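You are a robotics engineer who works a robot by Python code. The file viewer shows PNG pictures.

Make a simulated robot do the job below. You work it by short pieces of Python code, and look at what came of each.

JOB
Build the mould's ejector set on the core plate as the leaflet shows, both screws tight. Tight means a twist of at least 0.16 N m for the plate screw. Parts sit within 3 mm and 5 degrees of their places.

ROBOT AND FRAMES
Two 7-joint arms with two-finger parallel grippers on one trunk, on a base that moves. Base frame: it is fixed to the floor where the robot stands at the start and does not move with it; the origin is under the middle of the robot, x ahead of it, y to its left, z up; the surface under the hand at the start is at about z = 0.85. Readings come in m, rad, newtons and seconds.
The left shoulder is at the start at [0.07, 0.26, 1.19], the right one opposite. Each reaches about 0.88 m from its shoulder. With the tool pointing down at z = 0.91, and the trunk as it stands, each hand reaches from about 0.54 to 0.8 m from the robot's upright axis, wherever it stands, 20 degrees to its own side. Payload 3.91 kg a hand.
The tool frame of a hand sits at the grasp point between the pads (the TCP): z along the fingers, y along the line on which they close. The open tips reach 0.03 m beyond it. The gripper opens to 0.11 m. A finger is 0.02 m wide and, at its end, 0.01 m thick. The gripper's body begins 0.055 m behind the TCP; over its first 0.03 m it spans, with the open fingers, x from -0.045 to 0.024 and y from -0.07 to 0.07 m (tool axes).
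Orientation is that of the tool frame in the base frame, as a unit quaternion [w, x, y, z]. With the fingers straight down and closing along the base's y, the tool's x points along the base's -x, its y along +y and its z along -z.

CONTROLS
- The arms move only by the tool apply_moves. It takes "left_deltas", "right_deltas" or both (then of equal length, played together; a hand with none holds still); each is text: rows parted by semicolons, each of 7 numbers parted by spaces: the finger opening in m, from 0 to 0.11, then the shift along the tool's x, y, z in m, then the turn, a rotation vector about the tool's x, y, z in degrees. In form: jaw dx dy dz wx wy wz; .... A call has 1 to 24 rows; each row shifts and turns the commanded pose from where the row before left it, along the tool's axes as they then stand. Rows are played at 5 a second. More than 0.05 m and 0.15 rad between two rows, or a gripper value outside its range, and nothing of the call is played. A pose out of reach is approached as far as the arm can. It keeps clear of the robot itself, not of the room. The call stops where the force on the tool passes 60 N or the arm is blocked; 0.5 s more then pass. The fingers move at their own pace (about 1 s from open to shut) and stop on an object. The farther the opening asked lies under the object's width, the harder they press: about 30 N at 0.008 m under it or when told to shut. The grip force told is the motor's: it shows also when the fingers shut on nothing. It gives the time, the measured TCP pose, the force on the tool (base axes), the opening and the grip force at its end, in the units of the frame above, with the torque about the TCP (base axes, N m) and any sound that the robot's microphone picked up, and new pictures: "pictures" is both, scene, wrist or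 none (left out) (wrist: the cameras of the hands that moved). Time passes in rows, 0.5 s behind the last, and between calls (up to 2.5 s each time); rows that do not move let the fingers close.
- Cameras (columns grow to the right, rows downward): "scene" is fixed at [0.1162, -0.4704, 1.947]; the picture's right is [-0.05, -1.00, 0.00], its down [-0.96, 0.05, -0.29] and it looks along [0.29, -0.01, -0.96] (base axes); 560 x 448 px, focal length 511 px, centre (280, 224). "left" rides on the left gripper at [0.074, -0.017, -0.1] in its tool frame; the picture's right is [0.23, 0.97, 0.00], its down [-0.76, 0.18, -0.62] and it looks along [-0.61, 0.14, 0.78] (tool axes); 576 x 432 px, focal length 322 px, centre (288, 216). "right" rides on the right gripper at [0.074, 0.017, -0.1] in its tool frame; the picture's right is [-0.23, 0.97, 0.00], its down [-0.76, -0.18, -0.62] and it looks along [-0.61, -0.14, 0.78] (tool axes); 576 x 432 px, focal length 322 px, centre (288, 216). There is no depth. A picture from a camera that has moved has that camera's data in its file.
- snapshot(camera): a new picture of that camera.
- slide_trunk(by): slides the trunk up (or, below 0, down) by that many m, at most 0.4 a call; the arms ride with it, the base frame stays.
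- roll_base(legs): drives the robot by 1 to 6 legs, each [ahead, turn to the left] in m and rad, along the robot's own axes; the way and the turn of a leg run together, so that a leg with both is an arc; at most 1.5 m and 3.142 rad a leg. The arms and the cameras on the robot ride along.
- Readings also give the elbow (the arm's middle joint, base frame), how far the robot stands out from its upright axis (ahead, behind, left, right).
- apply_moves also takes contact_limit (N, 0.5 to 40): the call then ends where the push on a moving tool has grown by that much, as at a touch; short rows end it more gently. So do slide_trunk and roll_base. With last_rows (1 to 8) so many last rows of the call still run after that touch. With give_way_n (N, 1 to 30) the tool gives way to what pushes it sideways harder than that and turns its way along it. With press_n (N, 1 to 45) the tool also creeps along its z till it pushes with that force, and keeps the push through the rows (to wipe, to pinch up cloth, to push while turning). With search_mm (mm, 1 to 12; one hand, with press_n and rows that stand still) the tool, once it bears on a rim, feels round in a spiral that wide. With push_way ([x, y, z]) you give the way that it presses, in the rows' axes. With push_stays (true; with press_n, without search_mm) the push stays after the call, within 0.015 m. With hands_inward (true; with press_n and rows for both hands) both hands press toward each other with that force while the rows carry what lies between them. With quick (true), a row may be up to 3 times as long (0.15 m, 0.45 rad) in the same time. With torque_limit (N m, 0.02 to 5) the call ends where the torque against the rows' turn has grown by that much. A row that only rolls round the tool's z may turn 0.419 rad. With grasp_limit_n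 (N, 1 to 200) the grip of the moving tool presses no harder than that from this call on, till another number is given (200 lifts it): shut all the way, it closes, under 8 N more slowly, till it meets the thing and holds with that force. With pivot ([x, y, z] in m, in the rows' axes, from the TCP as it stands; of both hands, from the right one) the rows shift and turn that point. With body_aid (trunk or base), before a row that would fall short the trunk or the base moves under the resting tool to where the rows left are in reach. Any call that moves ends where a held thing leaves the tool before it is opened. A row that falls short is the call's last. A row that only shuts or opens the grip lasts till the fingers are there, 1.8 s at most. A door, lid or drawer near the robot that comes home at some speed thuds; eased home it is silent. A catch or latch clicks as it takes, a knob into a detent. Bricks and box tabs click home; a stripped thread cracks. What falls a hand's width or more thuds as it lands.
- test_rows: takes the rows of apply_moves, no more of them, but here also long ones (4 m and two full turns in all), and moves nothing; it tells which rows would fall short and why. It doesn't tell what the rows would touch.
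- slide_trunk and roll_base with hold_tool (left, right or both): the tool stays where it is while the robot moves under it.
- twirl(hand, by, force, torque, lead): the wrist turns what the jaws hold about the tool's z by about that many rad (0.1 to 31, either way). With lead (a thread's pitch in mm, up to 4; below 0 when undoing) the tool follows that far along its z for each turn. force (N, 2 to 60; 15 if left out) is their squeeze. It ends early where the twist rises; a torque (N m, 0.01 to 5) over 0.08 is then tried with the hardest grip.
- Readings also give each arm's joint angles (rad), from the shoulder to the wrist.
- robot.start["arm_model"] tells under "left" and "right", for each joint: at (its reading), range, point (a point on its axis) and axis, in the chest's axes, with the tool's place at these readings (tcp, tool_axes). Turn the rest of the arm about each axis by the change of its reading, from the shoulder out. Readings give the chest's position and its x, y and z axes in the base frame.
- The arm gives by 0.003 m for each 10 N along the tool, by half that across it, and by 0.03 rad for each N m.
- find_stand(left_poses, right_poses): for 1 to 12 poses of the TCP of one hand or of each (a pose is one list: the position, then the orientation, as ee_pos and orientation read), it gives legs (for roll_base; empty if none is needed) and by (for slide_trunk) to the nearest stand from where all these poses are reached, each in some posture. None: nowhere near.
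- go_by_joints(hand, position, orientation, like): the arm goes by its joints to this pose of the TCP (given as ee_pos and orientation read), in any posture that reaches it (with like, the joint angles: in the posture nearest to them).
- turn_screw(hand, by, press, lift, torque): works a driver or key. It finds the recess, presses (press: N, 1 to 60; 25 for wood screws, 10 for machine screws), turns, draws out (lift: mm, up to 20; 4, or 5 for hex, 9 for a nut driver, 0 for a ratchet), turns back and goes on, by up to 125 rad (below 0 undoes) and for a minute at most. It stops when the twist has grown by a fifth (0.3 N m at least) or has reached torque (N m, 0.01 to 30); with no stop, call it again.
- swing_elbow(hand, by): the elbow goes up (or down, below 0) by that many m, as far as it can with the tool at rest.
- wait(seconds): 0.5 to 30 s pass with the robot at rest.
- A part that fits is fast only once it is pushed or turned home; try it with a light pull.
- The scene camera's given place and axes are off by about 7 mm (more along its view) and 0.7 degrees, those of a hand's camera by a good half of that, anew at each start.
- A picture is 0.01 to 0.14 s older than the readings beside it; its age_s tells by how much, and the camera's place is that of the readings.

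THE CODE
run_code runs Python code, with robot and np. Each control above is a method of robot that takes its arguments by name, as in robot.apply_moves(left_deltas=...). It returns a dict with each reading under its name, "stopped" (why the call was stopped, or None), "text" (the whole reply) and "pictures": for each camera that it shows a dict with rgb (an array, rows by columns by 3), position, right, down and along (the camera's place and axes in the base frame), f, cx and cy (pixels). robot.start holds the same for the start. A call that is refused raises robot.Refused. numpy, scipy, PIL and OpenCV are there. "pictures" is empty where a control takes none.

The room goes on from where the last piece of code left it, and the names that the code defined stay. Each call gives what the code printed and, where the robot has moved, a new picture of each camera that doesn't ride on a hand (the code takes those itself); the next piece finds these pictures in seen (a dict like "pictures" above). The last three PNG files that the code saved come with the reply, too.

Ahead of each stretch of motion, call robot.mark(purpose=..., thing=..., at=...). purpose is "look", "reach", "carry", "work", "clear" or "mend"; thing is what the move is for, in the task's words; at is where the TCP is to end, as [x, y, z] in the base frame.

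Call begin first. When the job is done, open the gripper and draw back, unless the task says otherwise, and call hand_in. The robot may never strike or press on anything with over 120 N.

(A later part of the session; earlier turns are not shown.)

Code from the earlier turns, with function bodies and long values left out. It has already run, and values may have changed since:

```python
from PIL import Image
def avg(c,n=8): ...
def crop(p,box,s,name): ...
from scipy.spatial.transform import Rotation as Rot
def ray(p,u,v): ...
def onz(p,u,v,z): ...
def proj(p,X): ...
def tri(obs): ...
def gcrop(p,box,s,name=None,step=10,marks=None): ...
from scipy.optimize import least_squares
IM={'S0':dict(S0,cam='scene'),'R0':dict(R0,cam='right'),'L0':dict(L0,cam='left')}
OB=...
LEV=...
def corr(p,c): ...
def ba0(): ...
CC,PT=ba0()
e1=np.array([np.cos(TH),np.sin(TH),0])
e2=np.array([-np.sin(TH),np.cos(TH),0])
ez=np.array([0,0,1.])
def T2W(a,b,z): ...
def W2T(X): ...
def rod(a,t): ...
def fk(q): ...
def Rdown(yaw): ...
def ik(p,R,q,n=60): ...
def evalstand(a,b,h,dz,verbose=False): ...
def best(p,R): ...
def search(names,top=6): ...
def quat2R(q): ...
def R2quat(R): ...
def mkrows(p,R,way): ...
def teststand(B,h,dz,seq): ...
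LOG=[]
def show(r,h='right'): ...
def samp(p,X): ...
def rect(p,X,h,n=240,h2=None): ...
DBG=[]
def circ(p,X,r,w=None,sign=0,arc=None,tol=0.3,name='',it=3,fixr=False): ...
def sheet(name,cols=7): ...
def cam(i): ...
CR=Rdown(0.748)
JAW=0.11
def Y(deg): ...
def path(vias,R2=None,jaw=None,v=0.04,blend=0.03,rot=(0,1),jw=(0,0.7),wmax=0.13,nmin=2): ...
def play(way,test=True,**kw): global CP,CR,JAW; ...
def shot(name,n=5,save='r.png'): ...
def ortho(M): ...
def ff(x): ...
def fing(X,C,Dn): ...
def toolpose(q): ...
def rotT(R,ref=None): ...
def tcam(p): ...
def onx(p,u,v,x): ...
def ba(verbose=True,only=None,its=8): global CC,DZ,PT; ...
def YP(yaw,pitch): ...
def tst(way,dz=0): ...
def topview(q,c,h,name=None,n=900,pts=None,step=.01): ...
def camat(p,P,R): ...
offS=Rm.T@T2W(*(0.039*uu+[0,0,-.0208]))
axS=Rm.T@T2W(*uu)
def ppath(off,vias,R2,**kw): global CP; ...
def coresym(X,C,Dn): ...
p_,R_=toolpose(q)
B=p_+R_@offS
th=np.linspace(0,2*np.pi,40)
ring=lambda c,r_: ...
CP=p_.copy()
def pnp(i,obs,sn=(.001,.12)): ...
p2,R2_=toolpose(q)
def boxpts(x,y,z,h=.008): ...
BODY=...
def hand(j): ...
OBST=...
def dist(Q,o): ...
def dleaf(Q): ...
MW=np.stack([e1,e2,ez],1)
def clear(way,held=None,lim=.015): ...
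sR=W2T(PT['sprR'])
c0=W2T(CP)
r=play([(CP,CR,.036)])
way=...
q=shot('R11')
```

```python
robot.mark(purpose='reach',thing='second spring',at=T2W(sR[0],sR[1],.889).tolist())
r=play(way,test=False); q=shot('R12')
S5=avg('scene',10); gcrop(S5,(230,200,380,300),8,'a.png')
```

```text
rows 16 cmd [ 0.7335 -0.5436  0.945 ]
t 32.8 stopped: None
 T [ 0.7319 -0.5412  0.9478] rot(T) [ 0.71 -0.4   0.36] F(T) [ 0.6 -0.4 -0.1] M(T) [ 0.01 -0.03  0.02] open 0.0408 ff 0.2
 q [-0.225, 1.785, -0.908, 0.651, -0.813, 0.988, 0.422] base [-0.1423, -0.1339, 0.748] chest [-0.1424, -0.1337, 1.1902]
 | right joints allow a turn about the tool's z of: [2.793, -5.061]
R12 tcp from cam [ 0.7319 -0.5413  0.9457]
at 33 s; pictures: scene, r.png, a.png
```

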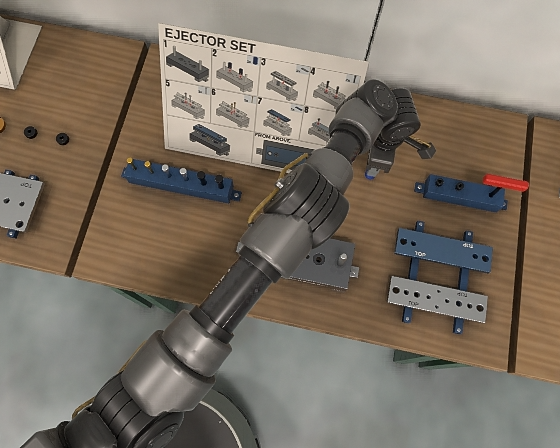

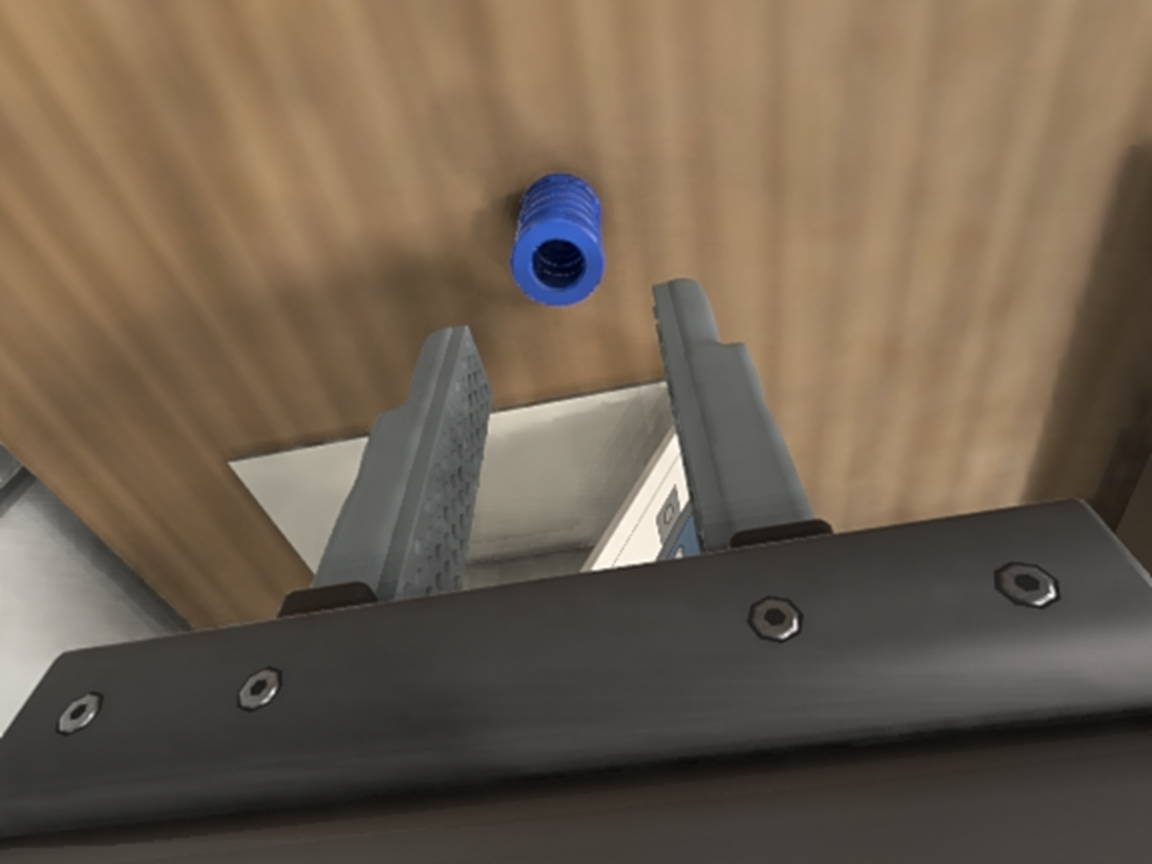

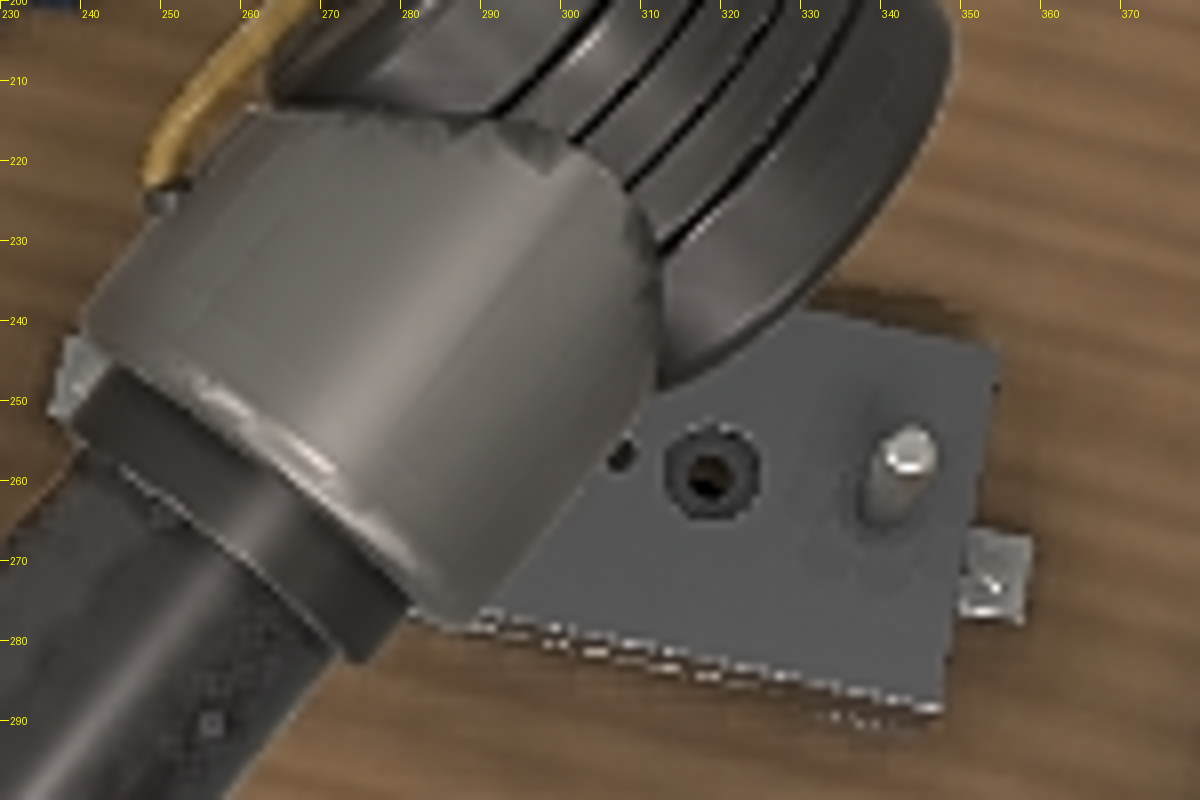

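```python
def resync(q=None,P=None,R=None):
    # take the actual pose as the reference for the next rows
    global CP,CR
    rd=LOG[-1]; Rr=quat2R(rd['right_orientation']); pr=np.array(rd['right_ee_pos'])
    pc,Rc_=toolpose(q); CR=ortho(Rr+Rc_); CP=pc if P=='cam' else (pr+pc)/2
    print('resync',W2T(CP),rotT(CR,Y(90))); return camat(q,CP,CR)
q=resync(q)
X,r_,uv=circ(q,onz(q,279,131.5,.8845),.0072,w=(1,1,1),name='id'); X2,r2,_=circ(q,X,.012,arc=(10,170),tol=.15,name='od'); print(W2T(X),r_,W2T(X2),r2); sheet('a.png')
sR=W2T(X)
way=path([(sR[0],sR[1],.92),(sR[0],sR[1],.889)],Y(90),v=.02,blend=.012,rot=(0,.5)); clear(way)
way+=[(way[-1][0],way[-1][1],0.0)]
r=play(way); q=shot('R13')
```

```text
resync [ 0.7319 -0.5413  0.9467] [ 0.68 -0.36  0.31]
[ 0.7339 -0.5455  0.8845] 0.00691017508434702 [ 0.7342 -0.5456  0.8845] 0.012315253302773287
clearance mm: {'finger-table': (np.float64(9.0), 5)}
rows 6 cmd [ 0.7339 -0.5455  0.889 ]
t 34.9 stopped: None
 T [ 0.735  -0.5462  0.8901] rot(T) [-0.43  0.19 -0.21] F(T) [-0.3 -0.1  0. ] M(T) [0.02 0.01 0.02] open 0.0236 ff 30.7
 q [-0.511, 1.707, -0.759, 0.634, -0.564, 0.981, 0.628] base [-0.1423, -0.1339, 0.748] chest [-0.1425, -0.1338, 1.1902]
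 | right joints allow a turn about the tool's z of: [2.618, -4.712]
R13 tcp from cam [ 0.7342 -0.5478  0.8873]
at 35 s; pictures: scene, a.png, r.png
```

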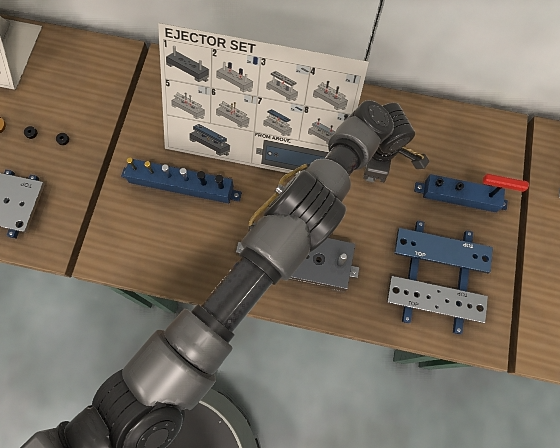

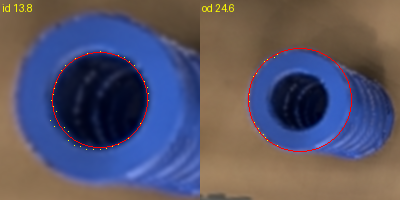

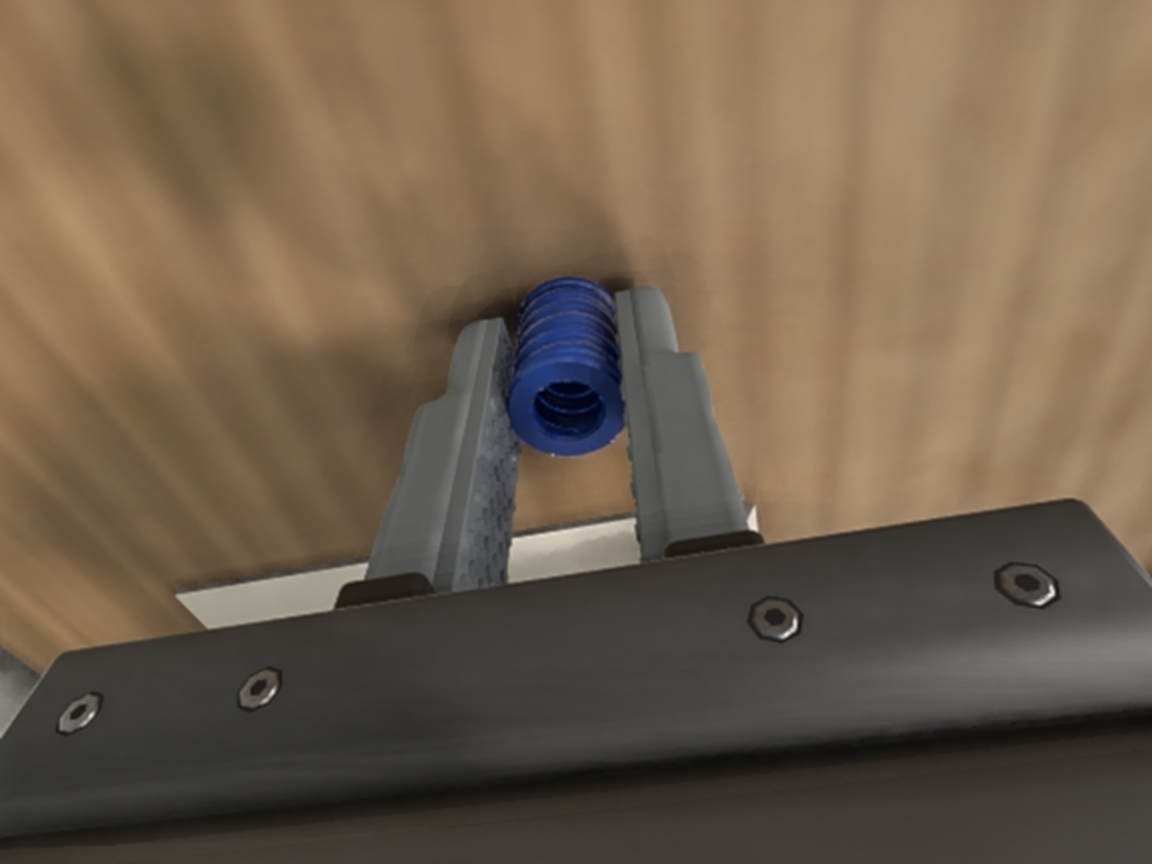

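```python
tq=tcam(IM['R13'])
X2,r2,_=circ(tq,T2W(0,0,-.0043),.012,arc=(40,140),tol=.12,name='od',fixr=True); X,r_,_=circ(tq,T2W(0,0,-.0043),.007,w=(1,1,1),name='id',arc=(180,360),fixr=True); print(W2T(X),W2T(X2))
cR=W2T(PT['c_retR'])
robot.mark(purpose='carry',thing='second spring',at=T2W(cR[0],cR[1],.94).tolist())
way=path([(sR[0]-.004,sR[1],.965),(.56,-.468,.985),(cR[0],cR[1],.985),(cR[0],cR[1],.9495)],v=.03,blend=[.05,.05,.025]); clear(way,(.024,boxpts((-.012,.012),(-.012,.012),(0,.039),.004)))
r=play(way); q=shot('R14'); sheet('a.png')
```

```text
[-0.0002  0.0001 -0.0043] [-0.0001 -0.0002 -0.0043]
clearance mm: {'finger-table': (np.float64(12.2), 1), 'held-table': (np.float64(3.2), 1), 'held-core': (np.float64(5.5), 14), 'finger-core': (np.float64(14.5), 14)}
rows 14 cmd [ 0.4956 -0.4645  0.9495]
t 38.3 stopped: None
 T [ 0.497  -0.4628  0.9491] rot(T) [-0.41  0.03 -0.21] F(T) [-0.6 -1.  -0.1] M(T) [-0.01  0.02  0.03] open 0.0236 ff 30.1
 q [0.93, 2.295, -1.487, 2.039, -1.025, 0.178, 0.826] base [-0.1423, -0.1339, 0.748] chest [-0.1432, -0.1338, 1.1913]
 | right joints allow a turn about the tool's z of: [2.094, -3.84]
R14 tcp from cam [ 0.497  -0.4646  0.9485]
at 38 s; pictures: scene, r.png, a.png
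```

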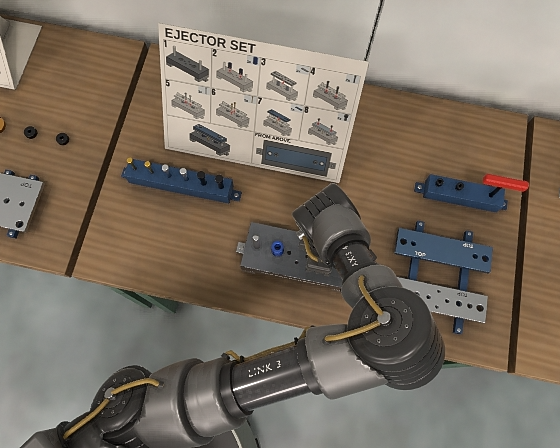

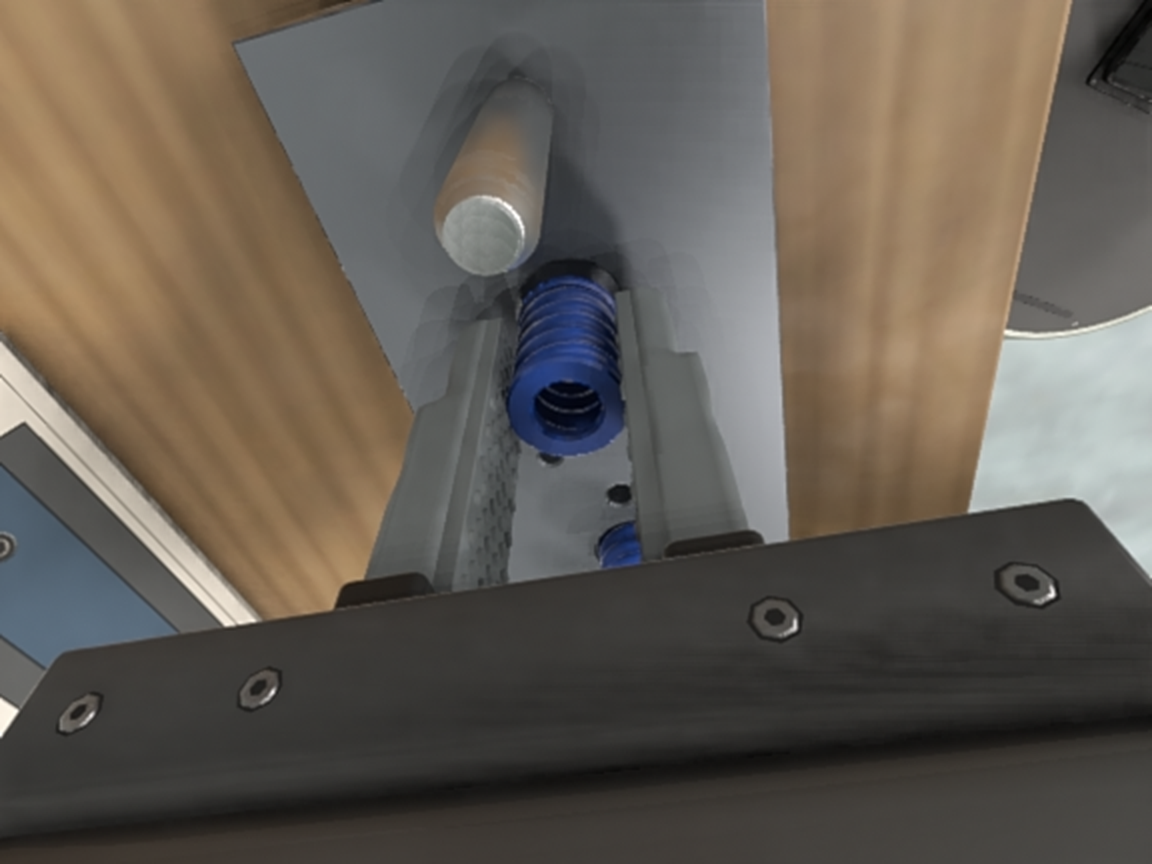

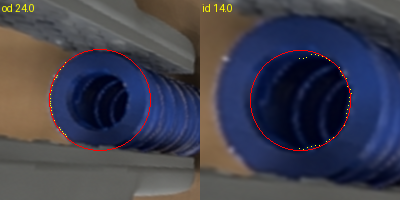

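```python
X,r_,uvp=circ(q,onz(q,241,118,PT['pilR'][2]),.0051,name='pil',tol=.12); print(W2T(X),r_)
X,r_,uvs=circ(q,PT['c_silL'],.004,name='sil',sign=1); print(W2T(X),r_)
sheet('a.png')
im=Image.new('RGB',(1500,900)); im.paste(gcrop(IM['R14'],(100,5,140,45),12,marks=[proj(q,PT['c_FR'])]),(0,0)); im.paste(gcrop(IM['R14'],(240,115,330,190),11,marks=proj(q,ring(PT['c_retR'],.0135))),(500,0)); im.save('b.png')
```

```text
[ 0.4959 -0.5106  0.969 ] 0.005080846572361883
[ 0.4961 -0.4021  0.905 ] 0.0037037353467210764
at 38 s; pictures: a.png, b.png
```

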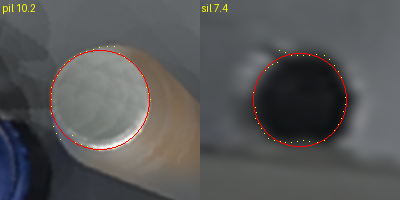

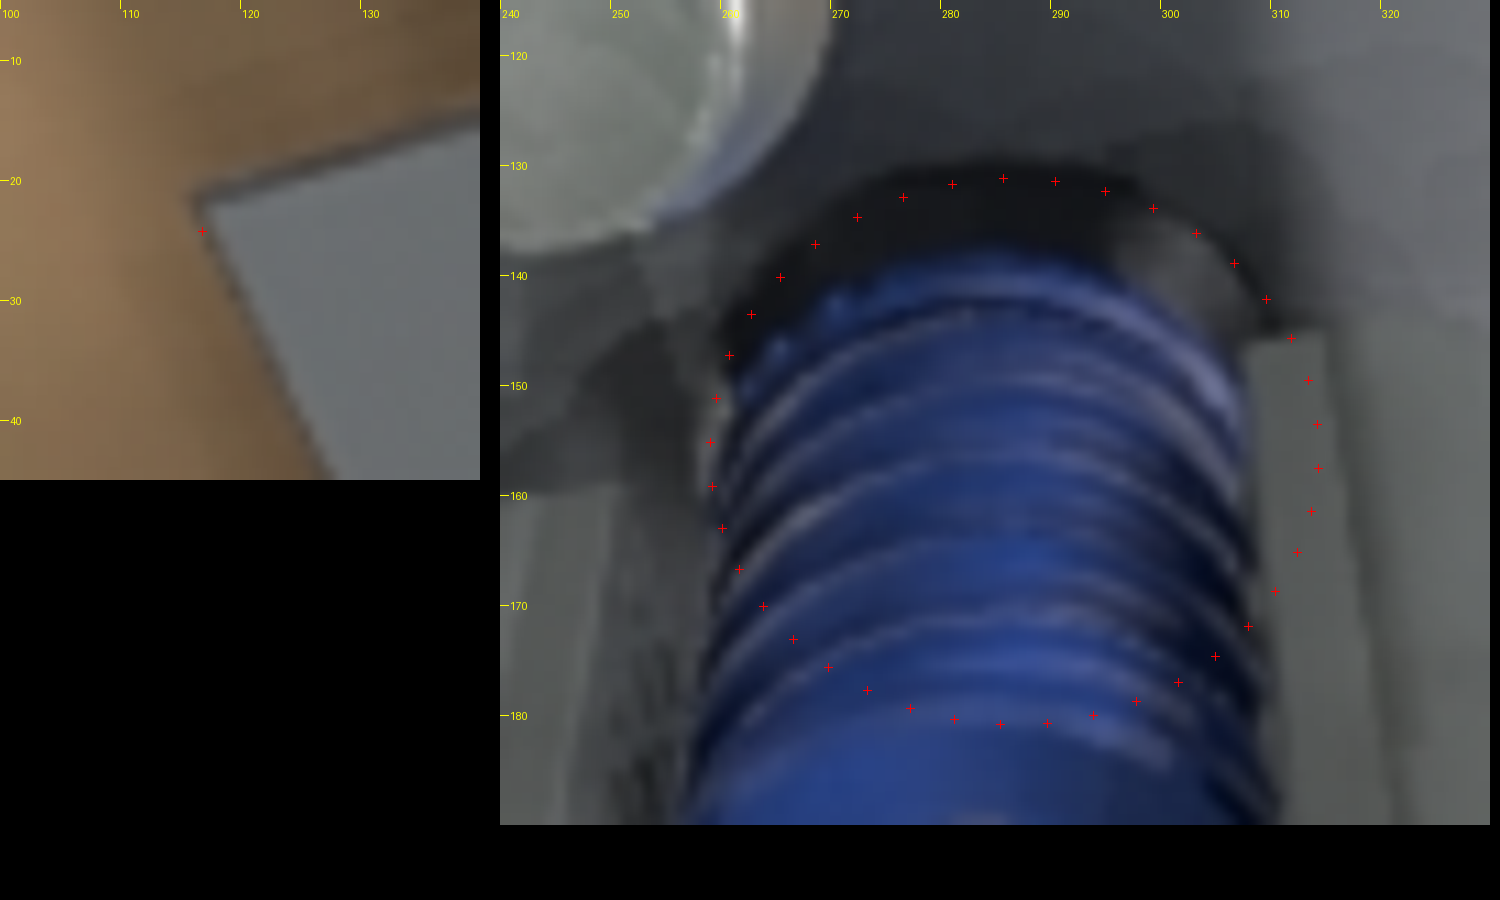

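```python
X,r_,uvr=circ(q,PT['c_retR']-.001*e2,.0135,name='rim',arc=(215,330),tol=.12,sign=1,fixr=True); print(W2T(X)); sheet('a.png')
OB['R14']=dict(pilR=uvp,c_FR=(116,21.5),c_silL=uvs,c_retR=uvr)
ba(only=('c_ret','pil'))
q=cam('R14'); p_,R_=toolpose(q); print('tool',W2T(p_),W2T(CP),rotT(R_)); offS2=np.array([0,0,.039]); B=p_+R_@offS2; d=W2T(B-PT['c_retR']); print('off',d*1e3)
```

```text
[ 0.4959 -0.4656  0.9049]
chi2 80.9 168 right [ 1.6481 -2.0638  1.8252] [-0.3434  0.2332  0.1858] sd [0.26 0.47 0.62] [0.11 0.09 0.07]
c_retL [ 0.4958 -0.3752  0.9045] [0.5 0.5 0.8]
c_retR [ 0.4958 -0.4646  0.9046] [0.6 0.6 0.8]
pilL [ 0.4959 -0.3301  0.9686] [0.5 0.5 0.9]
pilR [ 0.4959 -0.5098  0.9686] [0.6 0.7 0.9]
tool [ 0.4966 -0.4642  0.9493] [ 0.4956 -0.4645  0.9495] [-0.4   0.08 -0.16]
off [0.7323 0.1116 5.7023]
at 38 s; pictures: a.png
```

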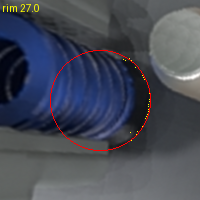

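```python
c0=W2T(CP)
r=play(path([c0+[-.0007,-.0001,-.002],c0+[-.0007,-.0001,-.0105]],v=.003,blend=.001),contact_limit=5)
q=shot('R15'); 
X,r_,uvp=circ(q,PT['pilR'],.0051,name='pil',tol=.2); print(W2T(X),r_); DBG.clear()
print(W2T(toolpose(q)[0]))
```

```text
rows 6 cmd [ 0.4949 -0.4646  0.939 ]
t 39.7 stopped: None
 T [ 0.4953 -0.4638  0.9405] rot(T) [-0.48 -0.06 -0.21] F(T) [-0.4 -0.4  3.6] M(T) [ 0.04 -0.02  0.  ] open 0.0236 ff 30.5
 q [0.942, 2.283, -1.522, 2.033, -1.005, 0.155, 0.82] base [-0.1423, -0.1339, 0.748] chest [-0.1436, -0.1333, 1.1914]
 | right joints allow a turn about the tool's z of: [2.094, -3.84]
R15 tcp from cam [ 0.4959 -0.4633  0.939 ]
[ 0.4958 -0.508   0.9686] 0.005174882358956701
[ 0.496  -0.4631  0.9392]
at 40 s; pictures: scene, r.png
```

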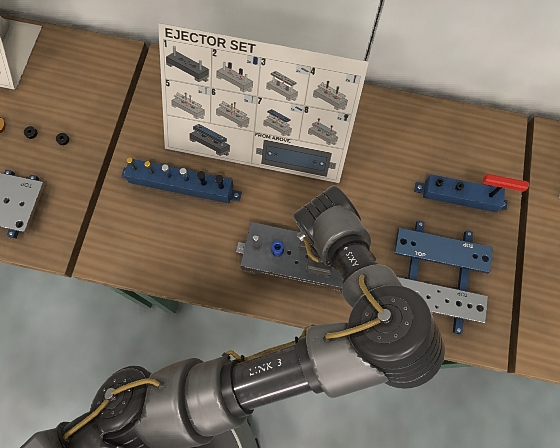

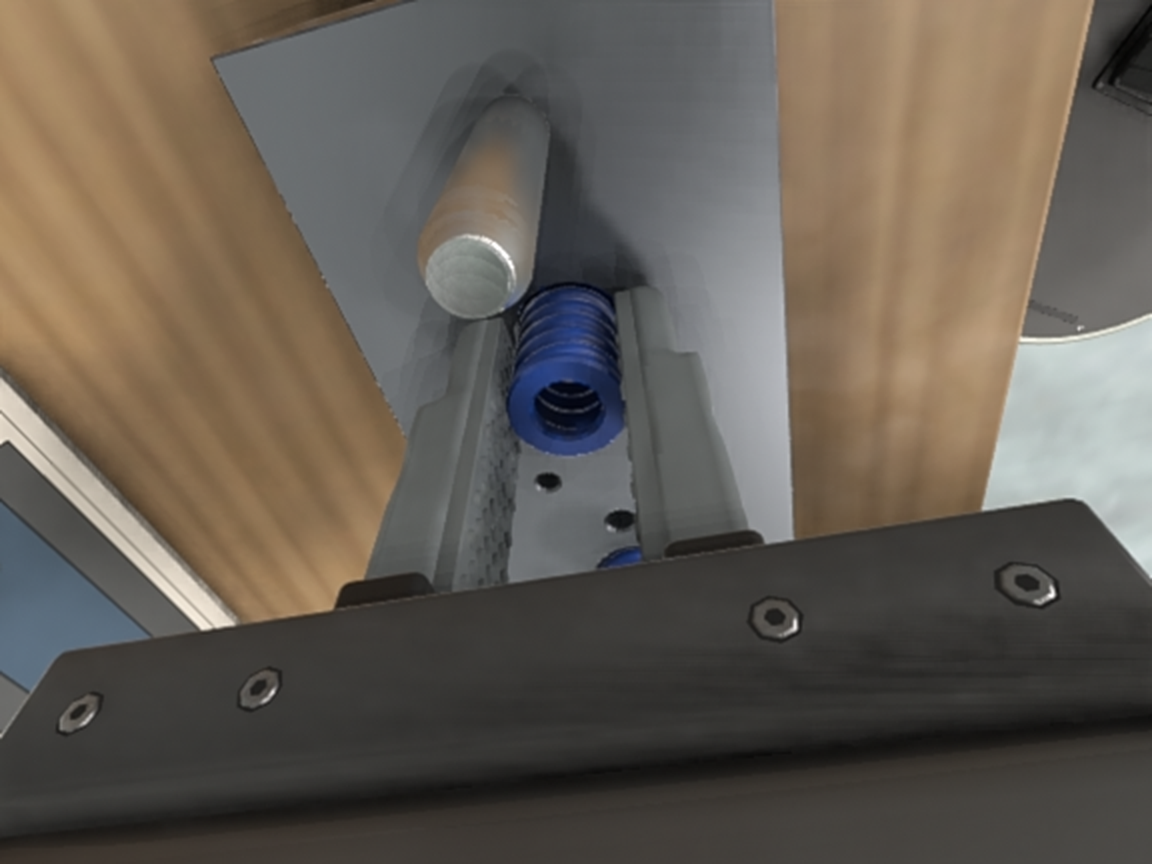

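```python
OBST['sprRset']=('c',.4958,-.4646,.012,.937)
gc=W2T((PT['g_guiL']+PT['g_guiR'])/2); print(gc,W2T(PT['g_guiL']),W2T(PT['g_guiR']))
Sc=cam('S0'); print([W2T(onz(Sc,370+u/7,150+v/7,gc[2])) for u,v in [(152,880),(124,1068),(806,1212),(826,1022)]])
robot.mark(purpose='clear',thing='second spring',at=T2W(.495,-.4646,1.0).tolist())
r=play([(CP,CR,.036)])
c0=W2T(CP)
way=path([c0+[0,0,.085],(gc[0],gc[1]+.06,1.02),(gc[0],gc[1],.99),(gc[0],gc[1],.95)],jaw=.08,v=.04,blend=[.035,.06,.02],jw=(.25,.8)); clear(way)
robot.mark(purpose='reach',thing='grey retainer plate',at=T2W(gc[0],gc[1],.896).tolist())
r=play(way); q=shot('R16')
S6=avg('scene',10); gcrop(S6,(230,200,380,300),8,'a.png')
```

```text
[ 0.4702 -0.7285  0.8777] [ 0.4706 -0.6388  0.8777] [ 0.4699 -0.8181  0.8777]
[array([ 0.4991, -0.6253,  0.8777]), array([ 0.4402, -0.6255,  0.8777]), array([ 0.4405, -0.8317,  0.8777]), array([ 0.499 , -0.8323,  0.8777])]
rows 1 cmd [ 0.4949 -0.4646  0.939 ]
t 40.8 stopped: None
 T [ 0.4979 -0.4638  0.9396] rot(T) [-0.41  0.03 -0.05] F(T) [-0.8  0.2  0.1] M(T) [-0.02  0.05 -0.01] open 0.0359 ff 0.1
 q [0.941, 2.281, -1.52, 2.032, -1.007, 0.159, 0.819] base [-0.1423, -0.1339, 0.748] chest [-0.1429, -0.1338, 1.1912]
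 | right joints allow a turn about the tool's z of: [2.269, -3.84]
clearance mm: {'finger-core': (np.float64(8.3), 1), 'finger-sprRset': (np.float64(5.2), 1)}
rows 12 cmd [ 0.4702 -0.7285  0.95  ]
t 43.6 stopped: None
 T [ 0.473 -0.729  0.951] rot(T) [-0.32 -0.04 -0.05] F(T) [-0.5 -0.6 -0.9] M(T) [ 0.01 -0.01 -0.02] open 0.0798 ff 0.1
 q [1.037, 2.342, -1.96, 1.225, -0.916, 0.586, 0.023] base [-0.1423, -0.1339, 0.748] chest [-0.1429, -0.1339, 1.1913]
 | right joints allow a turn about the tool's z of: [3.316, -3.84]
R16 tcp from cam [ 0.4721 -0.7299  0.9499]
at 44 s; pictures: scene, r.png, a.png
```

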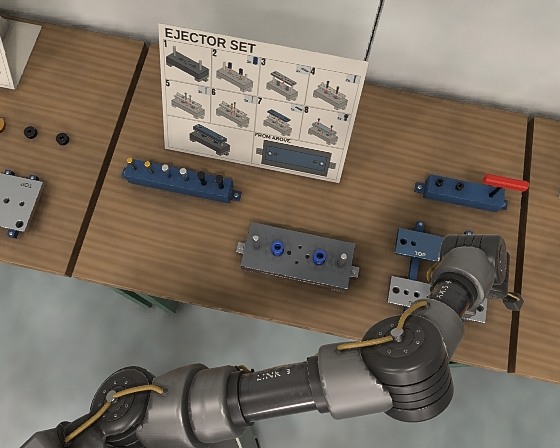

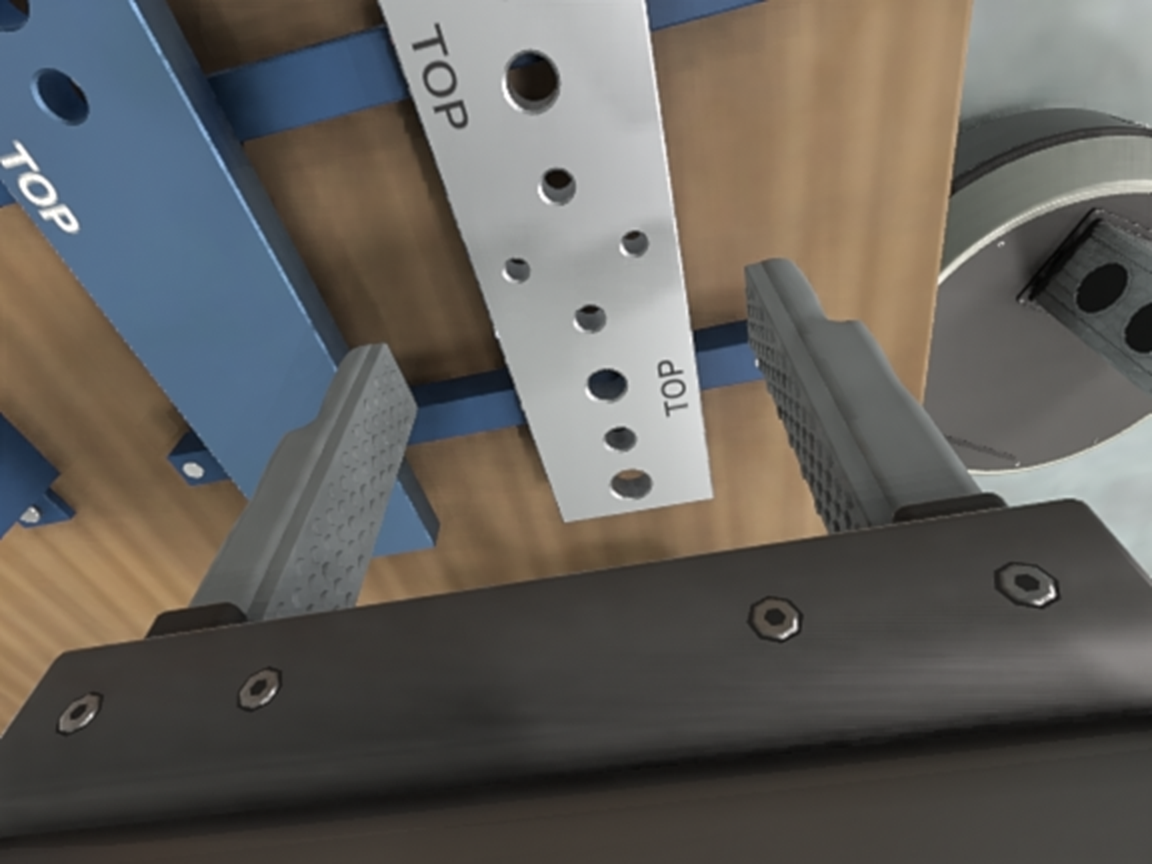

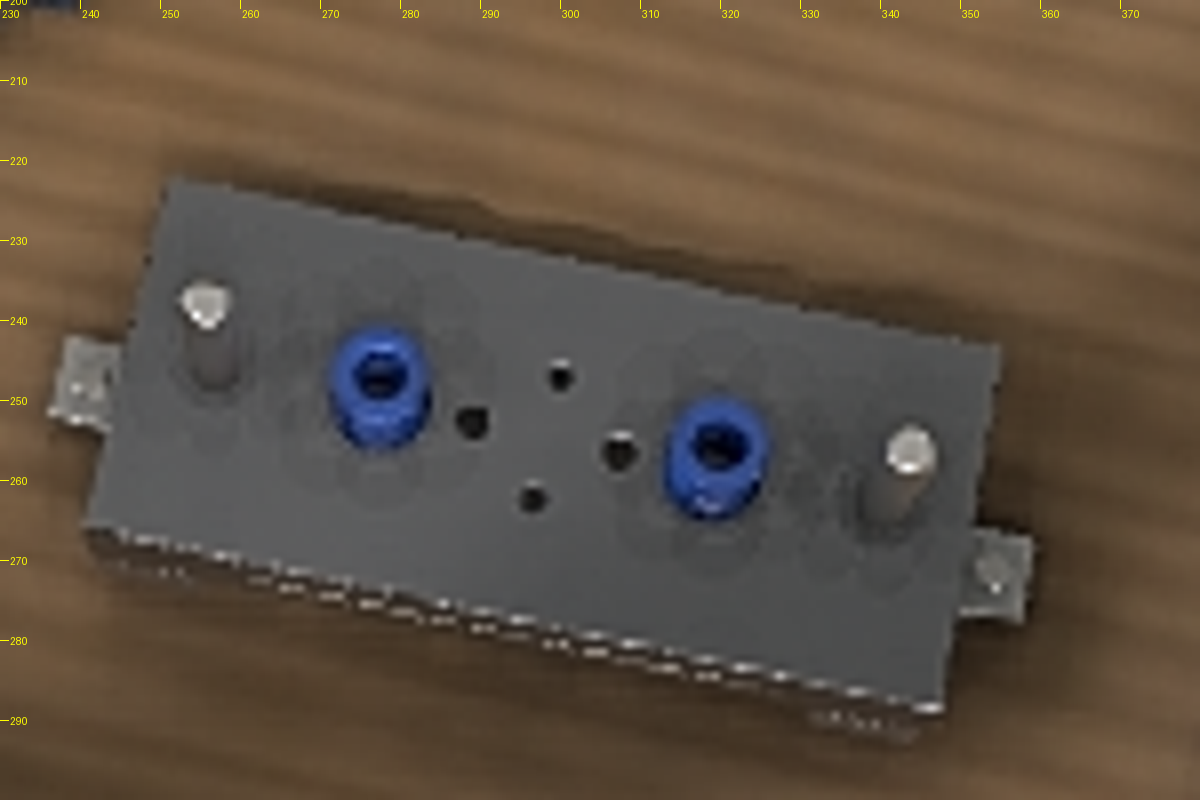

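```python
OB['R16']={}
GH=dict(g_retR=((531,81),.0065),g_silR=((557,186),.0048),g_goldN=((634,243),.0038),g_goldF=((516,269),.0038),g_silL=((590,318),.0048),g_retL=((607,385),.0065),g_scrL=((620,438),.0055),g_guiL=((631,485),.008),b_scrR=((60,96),.0055))
for n,(uv,rr) in GH.items():
    X,r_,OB['R16'][n]=circ(q,onz(q,uv[0]/2,uv[1]/2,.8785),rr,name=n,sign=1,tol=.25); print(n,W2T(X),r_)
sheet('a.png',5)
topview(q,(.472,-.71,.8785),.09,'b.png',1300)
```

```text
g_retR [ 0.4689 -0.7764  0.8785] 0.006347669687760429
g_silR [ 0.4689 -0.7518  0.8785] 0.004381744799776814
g_goldN [ 0.4524 -0.7325  0.8785] 0.0033956542964478703
g_goldF [ 0.4856 -0.7323  0.8785] 0.003305300261193997
g_silL [ 0.469  -0.7127  0.8785] 0.004352680757575732
g_retL [ 0.4692 -0.6885  0.8785] 0.005992840732606354
g_scrL [ 0.469  -0.6658  0.8785] 0.0050206763071466666
g_guiL [ 0.4693 -0.644   0.8785] 0.007457320590131298
b_scrR [ 0.5779 -0.7989  0.8785] 0.00536702068539051
at 44 s; pictures: a.png, b.png
```

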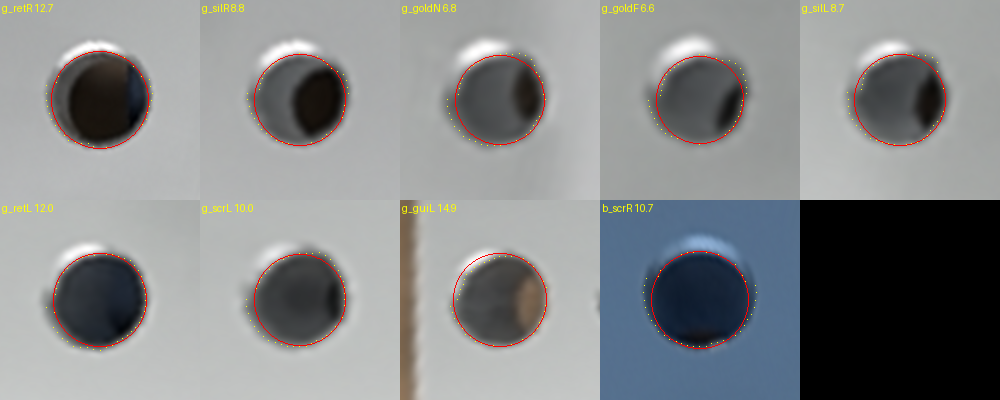

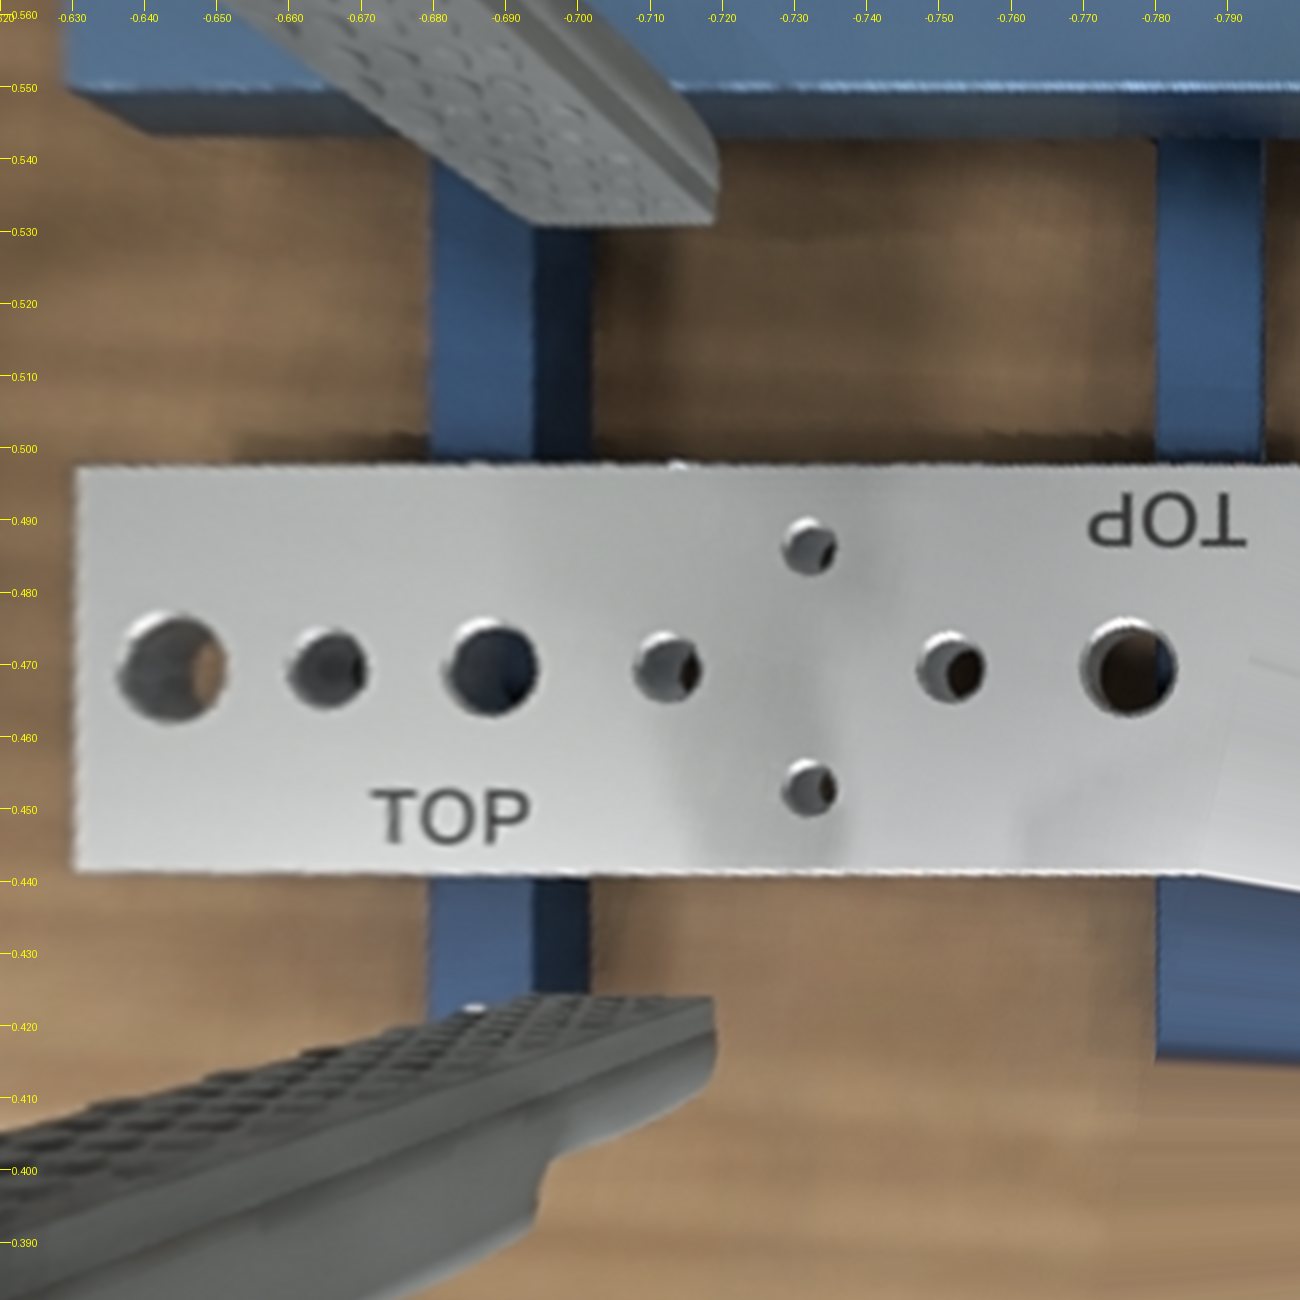

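```python
for n,uv in dict(g_retL=(416.9,294.7),g_silL=(428.4,297),g_goldF=(438.7,291.1),g_goldN=(436.7,306.7),g_silR=(447.1,300.9),g_retR=(458.9,303.6)).items(): OB['S0'][n]=uv
OB['S0']['b_scrR']=(475.3,256.3); OB['R16'].update(railFL=(96.3,235),rackboltL=(15,258))
LEV[2]=['g_guiL','g_scrL','g_guiR','g_retL','g_retR','g_silL','g_silR','g_goldN','g_goldF']; LEV[3]=['b_guiL','b_scrL','b_guiR','b_scrR']
def dims(X,C,Dn):
    return np.array([(np.linalg.norm(X[a]-X[b])-d)/.00015 for a,b,d in [('pilL','pilR',.18),('c_retL','c_retR',.09),('g_retL','g_retR',.09),('g_guiL','g_guiR',.18),('b_guiL','b_guiR',.18),('g_guiL','g_retR',.135),('g_silL','g_silR',.04),('g_goldN','g_goldF',.034),('c_silL','c_silR',.04)]])
EXTRA=[fing,coresym,dims]
ba(only=('g_','b_','pil','c_ret','scr'))
q=cam('R16'); p_,R_=toolpose(q); print('tool',W2T(p_),W2T(CP),rotT(R_))
```

```text
chi2 90.8 199 right [ 1.677  -2.0359  1.6011] [-0.3572  0.2182  0.2065] sd [0.25 0.46 0.58] [0.1  0.09 0.06]
b_guiL [ 0.5802 -0.6404  0.878 ] [0.9 1.1 1.4]
b_guiR [ 0.5789 -0.8204  0.878 ] [1.2 1.1 1.5]
b_scrL [ 0.5804 -0.6627  0.878 ] [0.9 1.1 1.4]
b_scrR [ 0.5794 -0.7985  0.878 ] [1.1 0.9 1.4]
c_retL [ 0.4956 -0.3752  0.9041] [0.4 0.5 0.8]
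c_retR [ 0.4956 -0.4651  0.9043] [0.5 0.5 0.8]
g_goldF [ 0.4871 -0.7303  0.8757] [0.7 0.8 1.1]
g_goldN [ 0.4531 -0.7305  0.8757] [0.7 0.8 1.1]
g_guiL [ 0.4705 -0.6404  0.8758] [0.7 0.7 1.1]
g_guiR [ 0.4698 -0.8204  0.8757] [1.1 0.8 1.1]
g_retL [ 0.4703 -0.6855  0.8757] [0.7 0.8 1.1]
g_retR [ 0.47   -0.7754  0.8757] [0.7 0.8 1.1]
g_scrL [ 0.4703 -0.6625  0.8757] [0.7 0.8 1.1]
g_silL [ 0.4701 -0.7103  0.8757] [0.7 0.7 1.1]
g_silR [ 0.47   -0.7503  0.8757] [0.7 0.7 1.1]
pilL [ 0.4958 -0.3302  0.9683] [0.4 0.5 0.9]
pilR [ 0.4957 -0.5102  0.9683] [0.5 0.5 0.8]
scr1 [ 0.7231 -0.6941  0.908 ] [1.2 1.3 1.6]
scr2 [ 0.7235 -0.7397  0.908 ] [1.2 1.4 1.6]
tool [ 0.4725 -0.7293  0.9502] [ 0.4702 -0.7285  0.95  ] [-0.31  0.17 -0.08]
at 44 s; pictures: none, as the robot has not moved
```

```python
def setframe(p,rotdeg):
    global CP,CR
    CP=np.array(p); CR=Rot.from_rotvec(np.radians(T2W(*rotdeg))).as_matrix()@CR
setframe(p_,(-.3,.1,-.1))
gc=W2T((PT['g_retL']+PT['g_retR'])/2)
way=path([(gc[0],gc[1],.92),(gc[0],gc[1],.890)],Y(89.85),v=.02,blend=.012,rot=(0,.5)); clear(way)
way+=[(way[-1][0],way[-1][1],0.0)]
r=play(way); q=shot('R17')
```

```text
clearance mm: {'finger-grey': (np.float64(9.8), 4), 'finger-table': (np.float64(10.0), 6)}
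rows 7 cmd [ 0.4701 -0.7304  0.89  ]
t 46.2 stopped: None
 T [ 0.4693 -0.7279  0.8915] rot(T) [ 0.16  0.02 -0.05] F(T) [-1.2  2.1  3.7] M(T) [ 0.07 -0.35 -0.02] open 0.058 ff 29.9
 q [1.187, 2.293, -2.105, 1.18, -0.86, 0.529, 0.021] base [-0.1423, -0.1339, 0.748] chest [-0.1428, -0.1336, 1.1913]
 | right joints allow a turn about the tool's z of: [3.316, -3.665]
R17 tcp from cam [ 0.4691 -0.7291  0.8892]
at 46 s; pictures: scene, r.png
```

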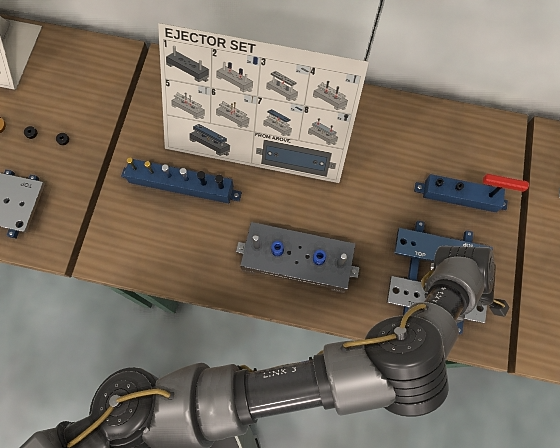

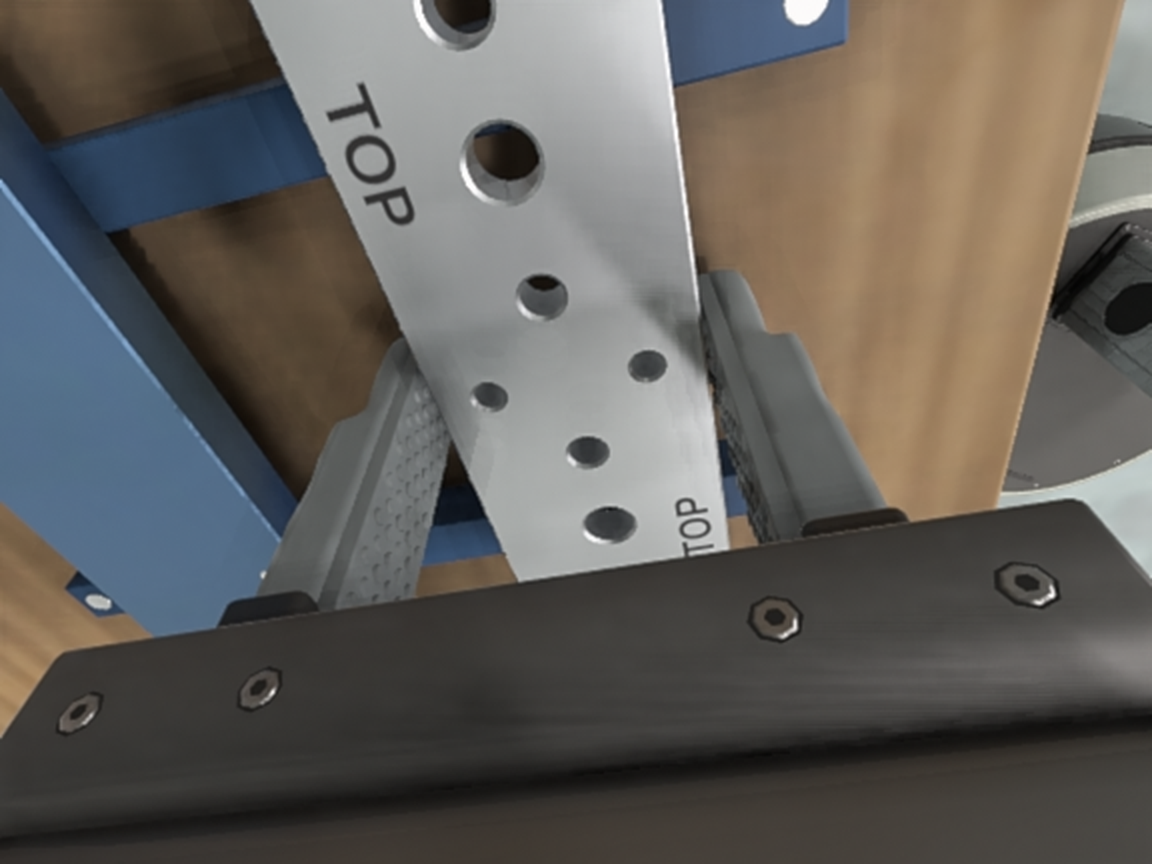

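```python
cc=W2T((PT['pilL']+PT['pilR'])/2); print(cc)
PLATE=(.058,boxpts((-.103,.103),(-.029,.029),(.0145,.0275),.005))
OBST.pop('grey')
robot.mark(purpose='carry',thing='grey retainer plate',at=T2W(cc[0],cc[1],.962).tolist())
way=path([(gc[0],gc[1],1.018),(cc[0],cc[1],1.018),(cc[0],cc[1],1.002)],Y(90),v=.03,blend=[.06,.014]); clear(way,PLATE)
r=play(way); q=shot('R18')
S7=avg('scene',10); gcrop(S7,(230,200,380,300),8,'a.png')
```

```text
[ 0.4957 -0.4202  0.9683]
clearance mm: {'finger-table': (np.float64(13.2), 1), 'held-pilL': (np.float64(5.5), 17), 'held-pilR': (np.float64(5.5), 17)}
rows 17 cmd [ 0.4957 -0.4202  1.002 ]
t 50.1 stopped: None
 T [ 0.4958 -0.4192  1.0024] rot(T) [ 0.07  0.09 -0.05] F(T) [-0.5  0.2 -9.8] M(T) [0.01 0.   0.04] open 0.0578 ff 29.9
 q [0.834, 2.328, -1.234, 2.145, -1.105, 0.274, 0.977] base [-0.1423, -0.1339, 0.748] chest [-0.1426, -0.1349, 1.191]
 | right joints allow a turn about the tool's z of: [1.92, -4.014]
R18 tcp from cam [ 0.4945 -0.4197  1.0002]
at 50 s; pictures: scene, r.png, a.png
```

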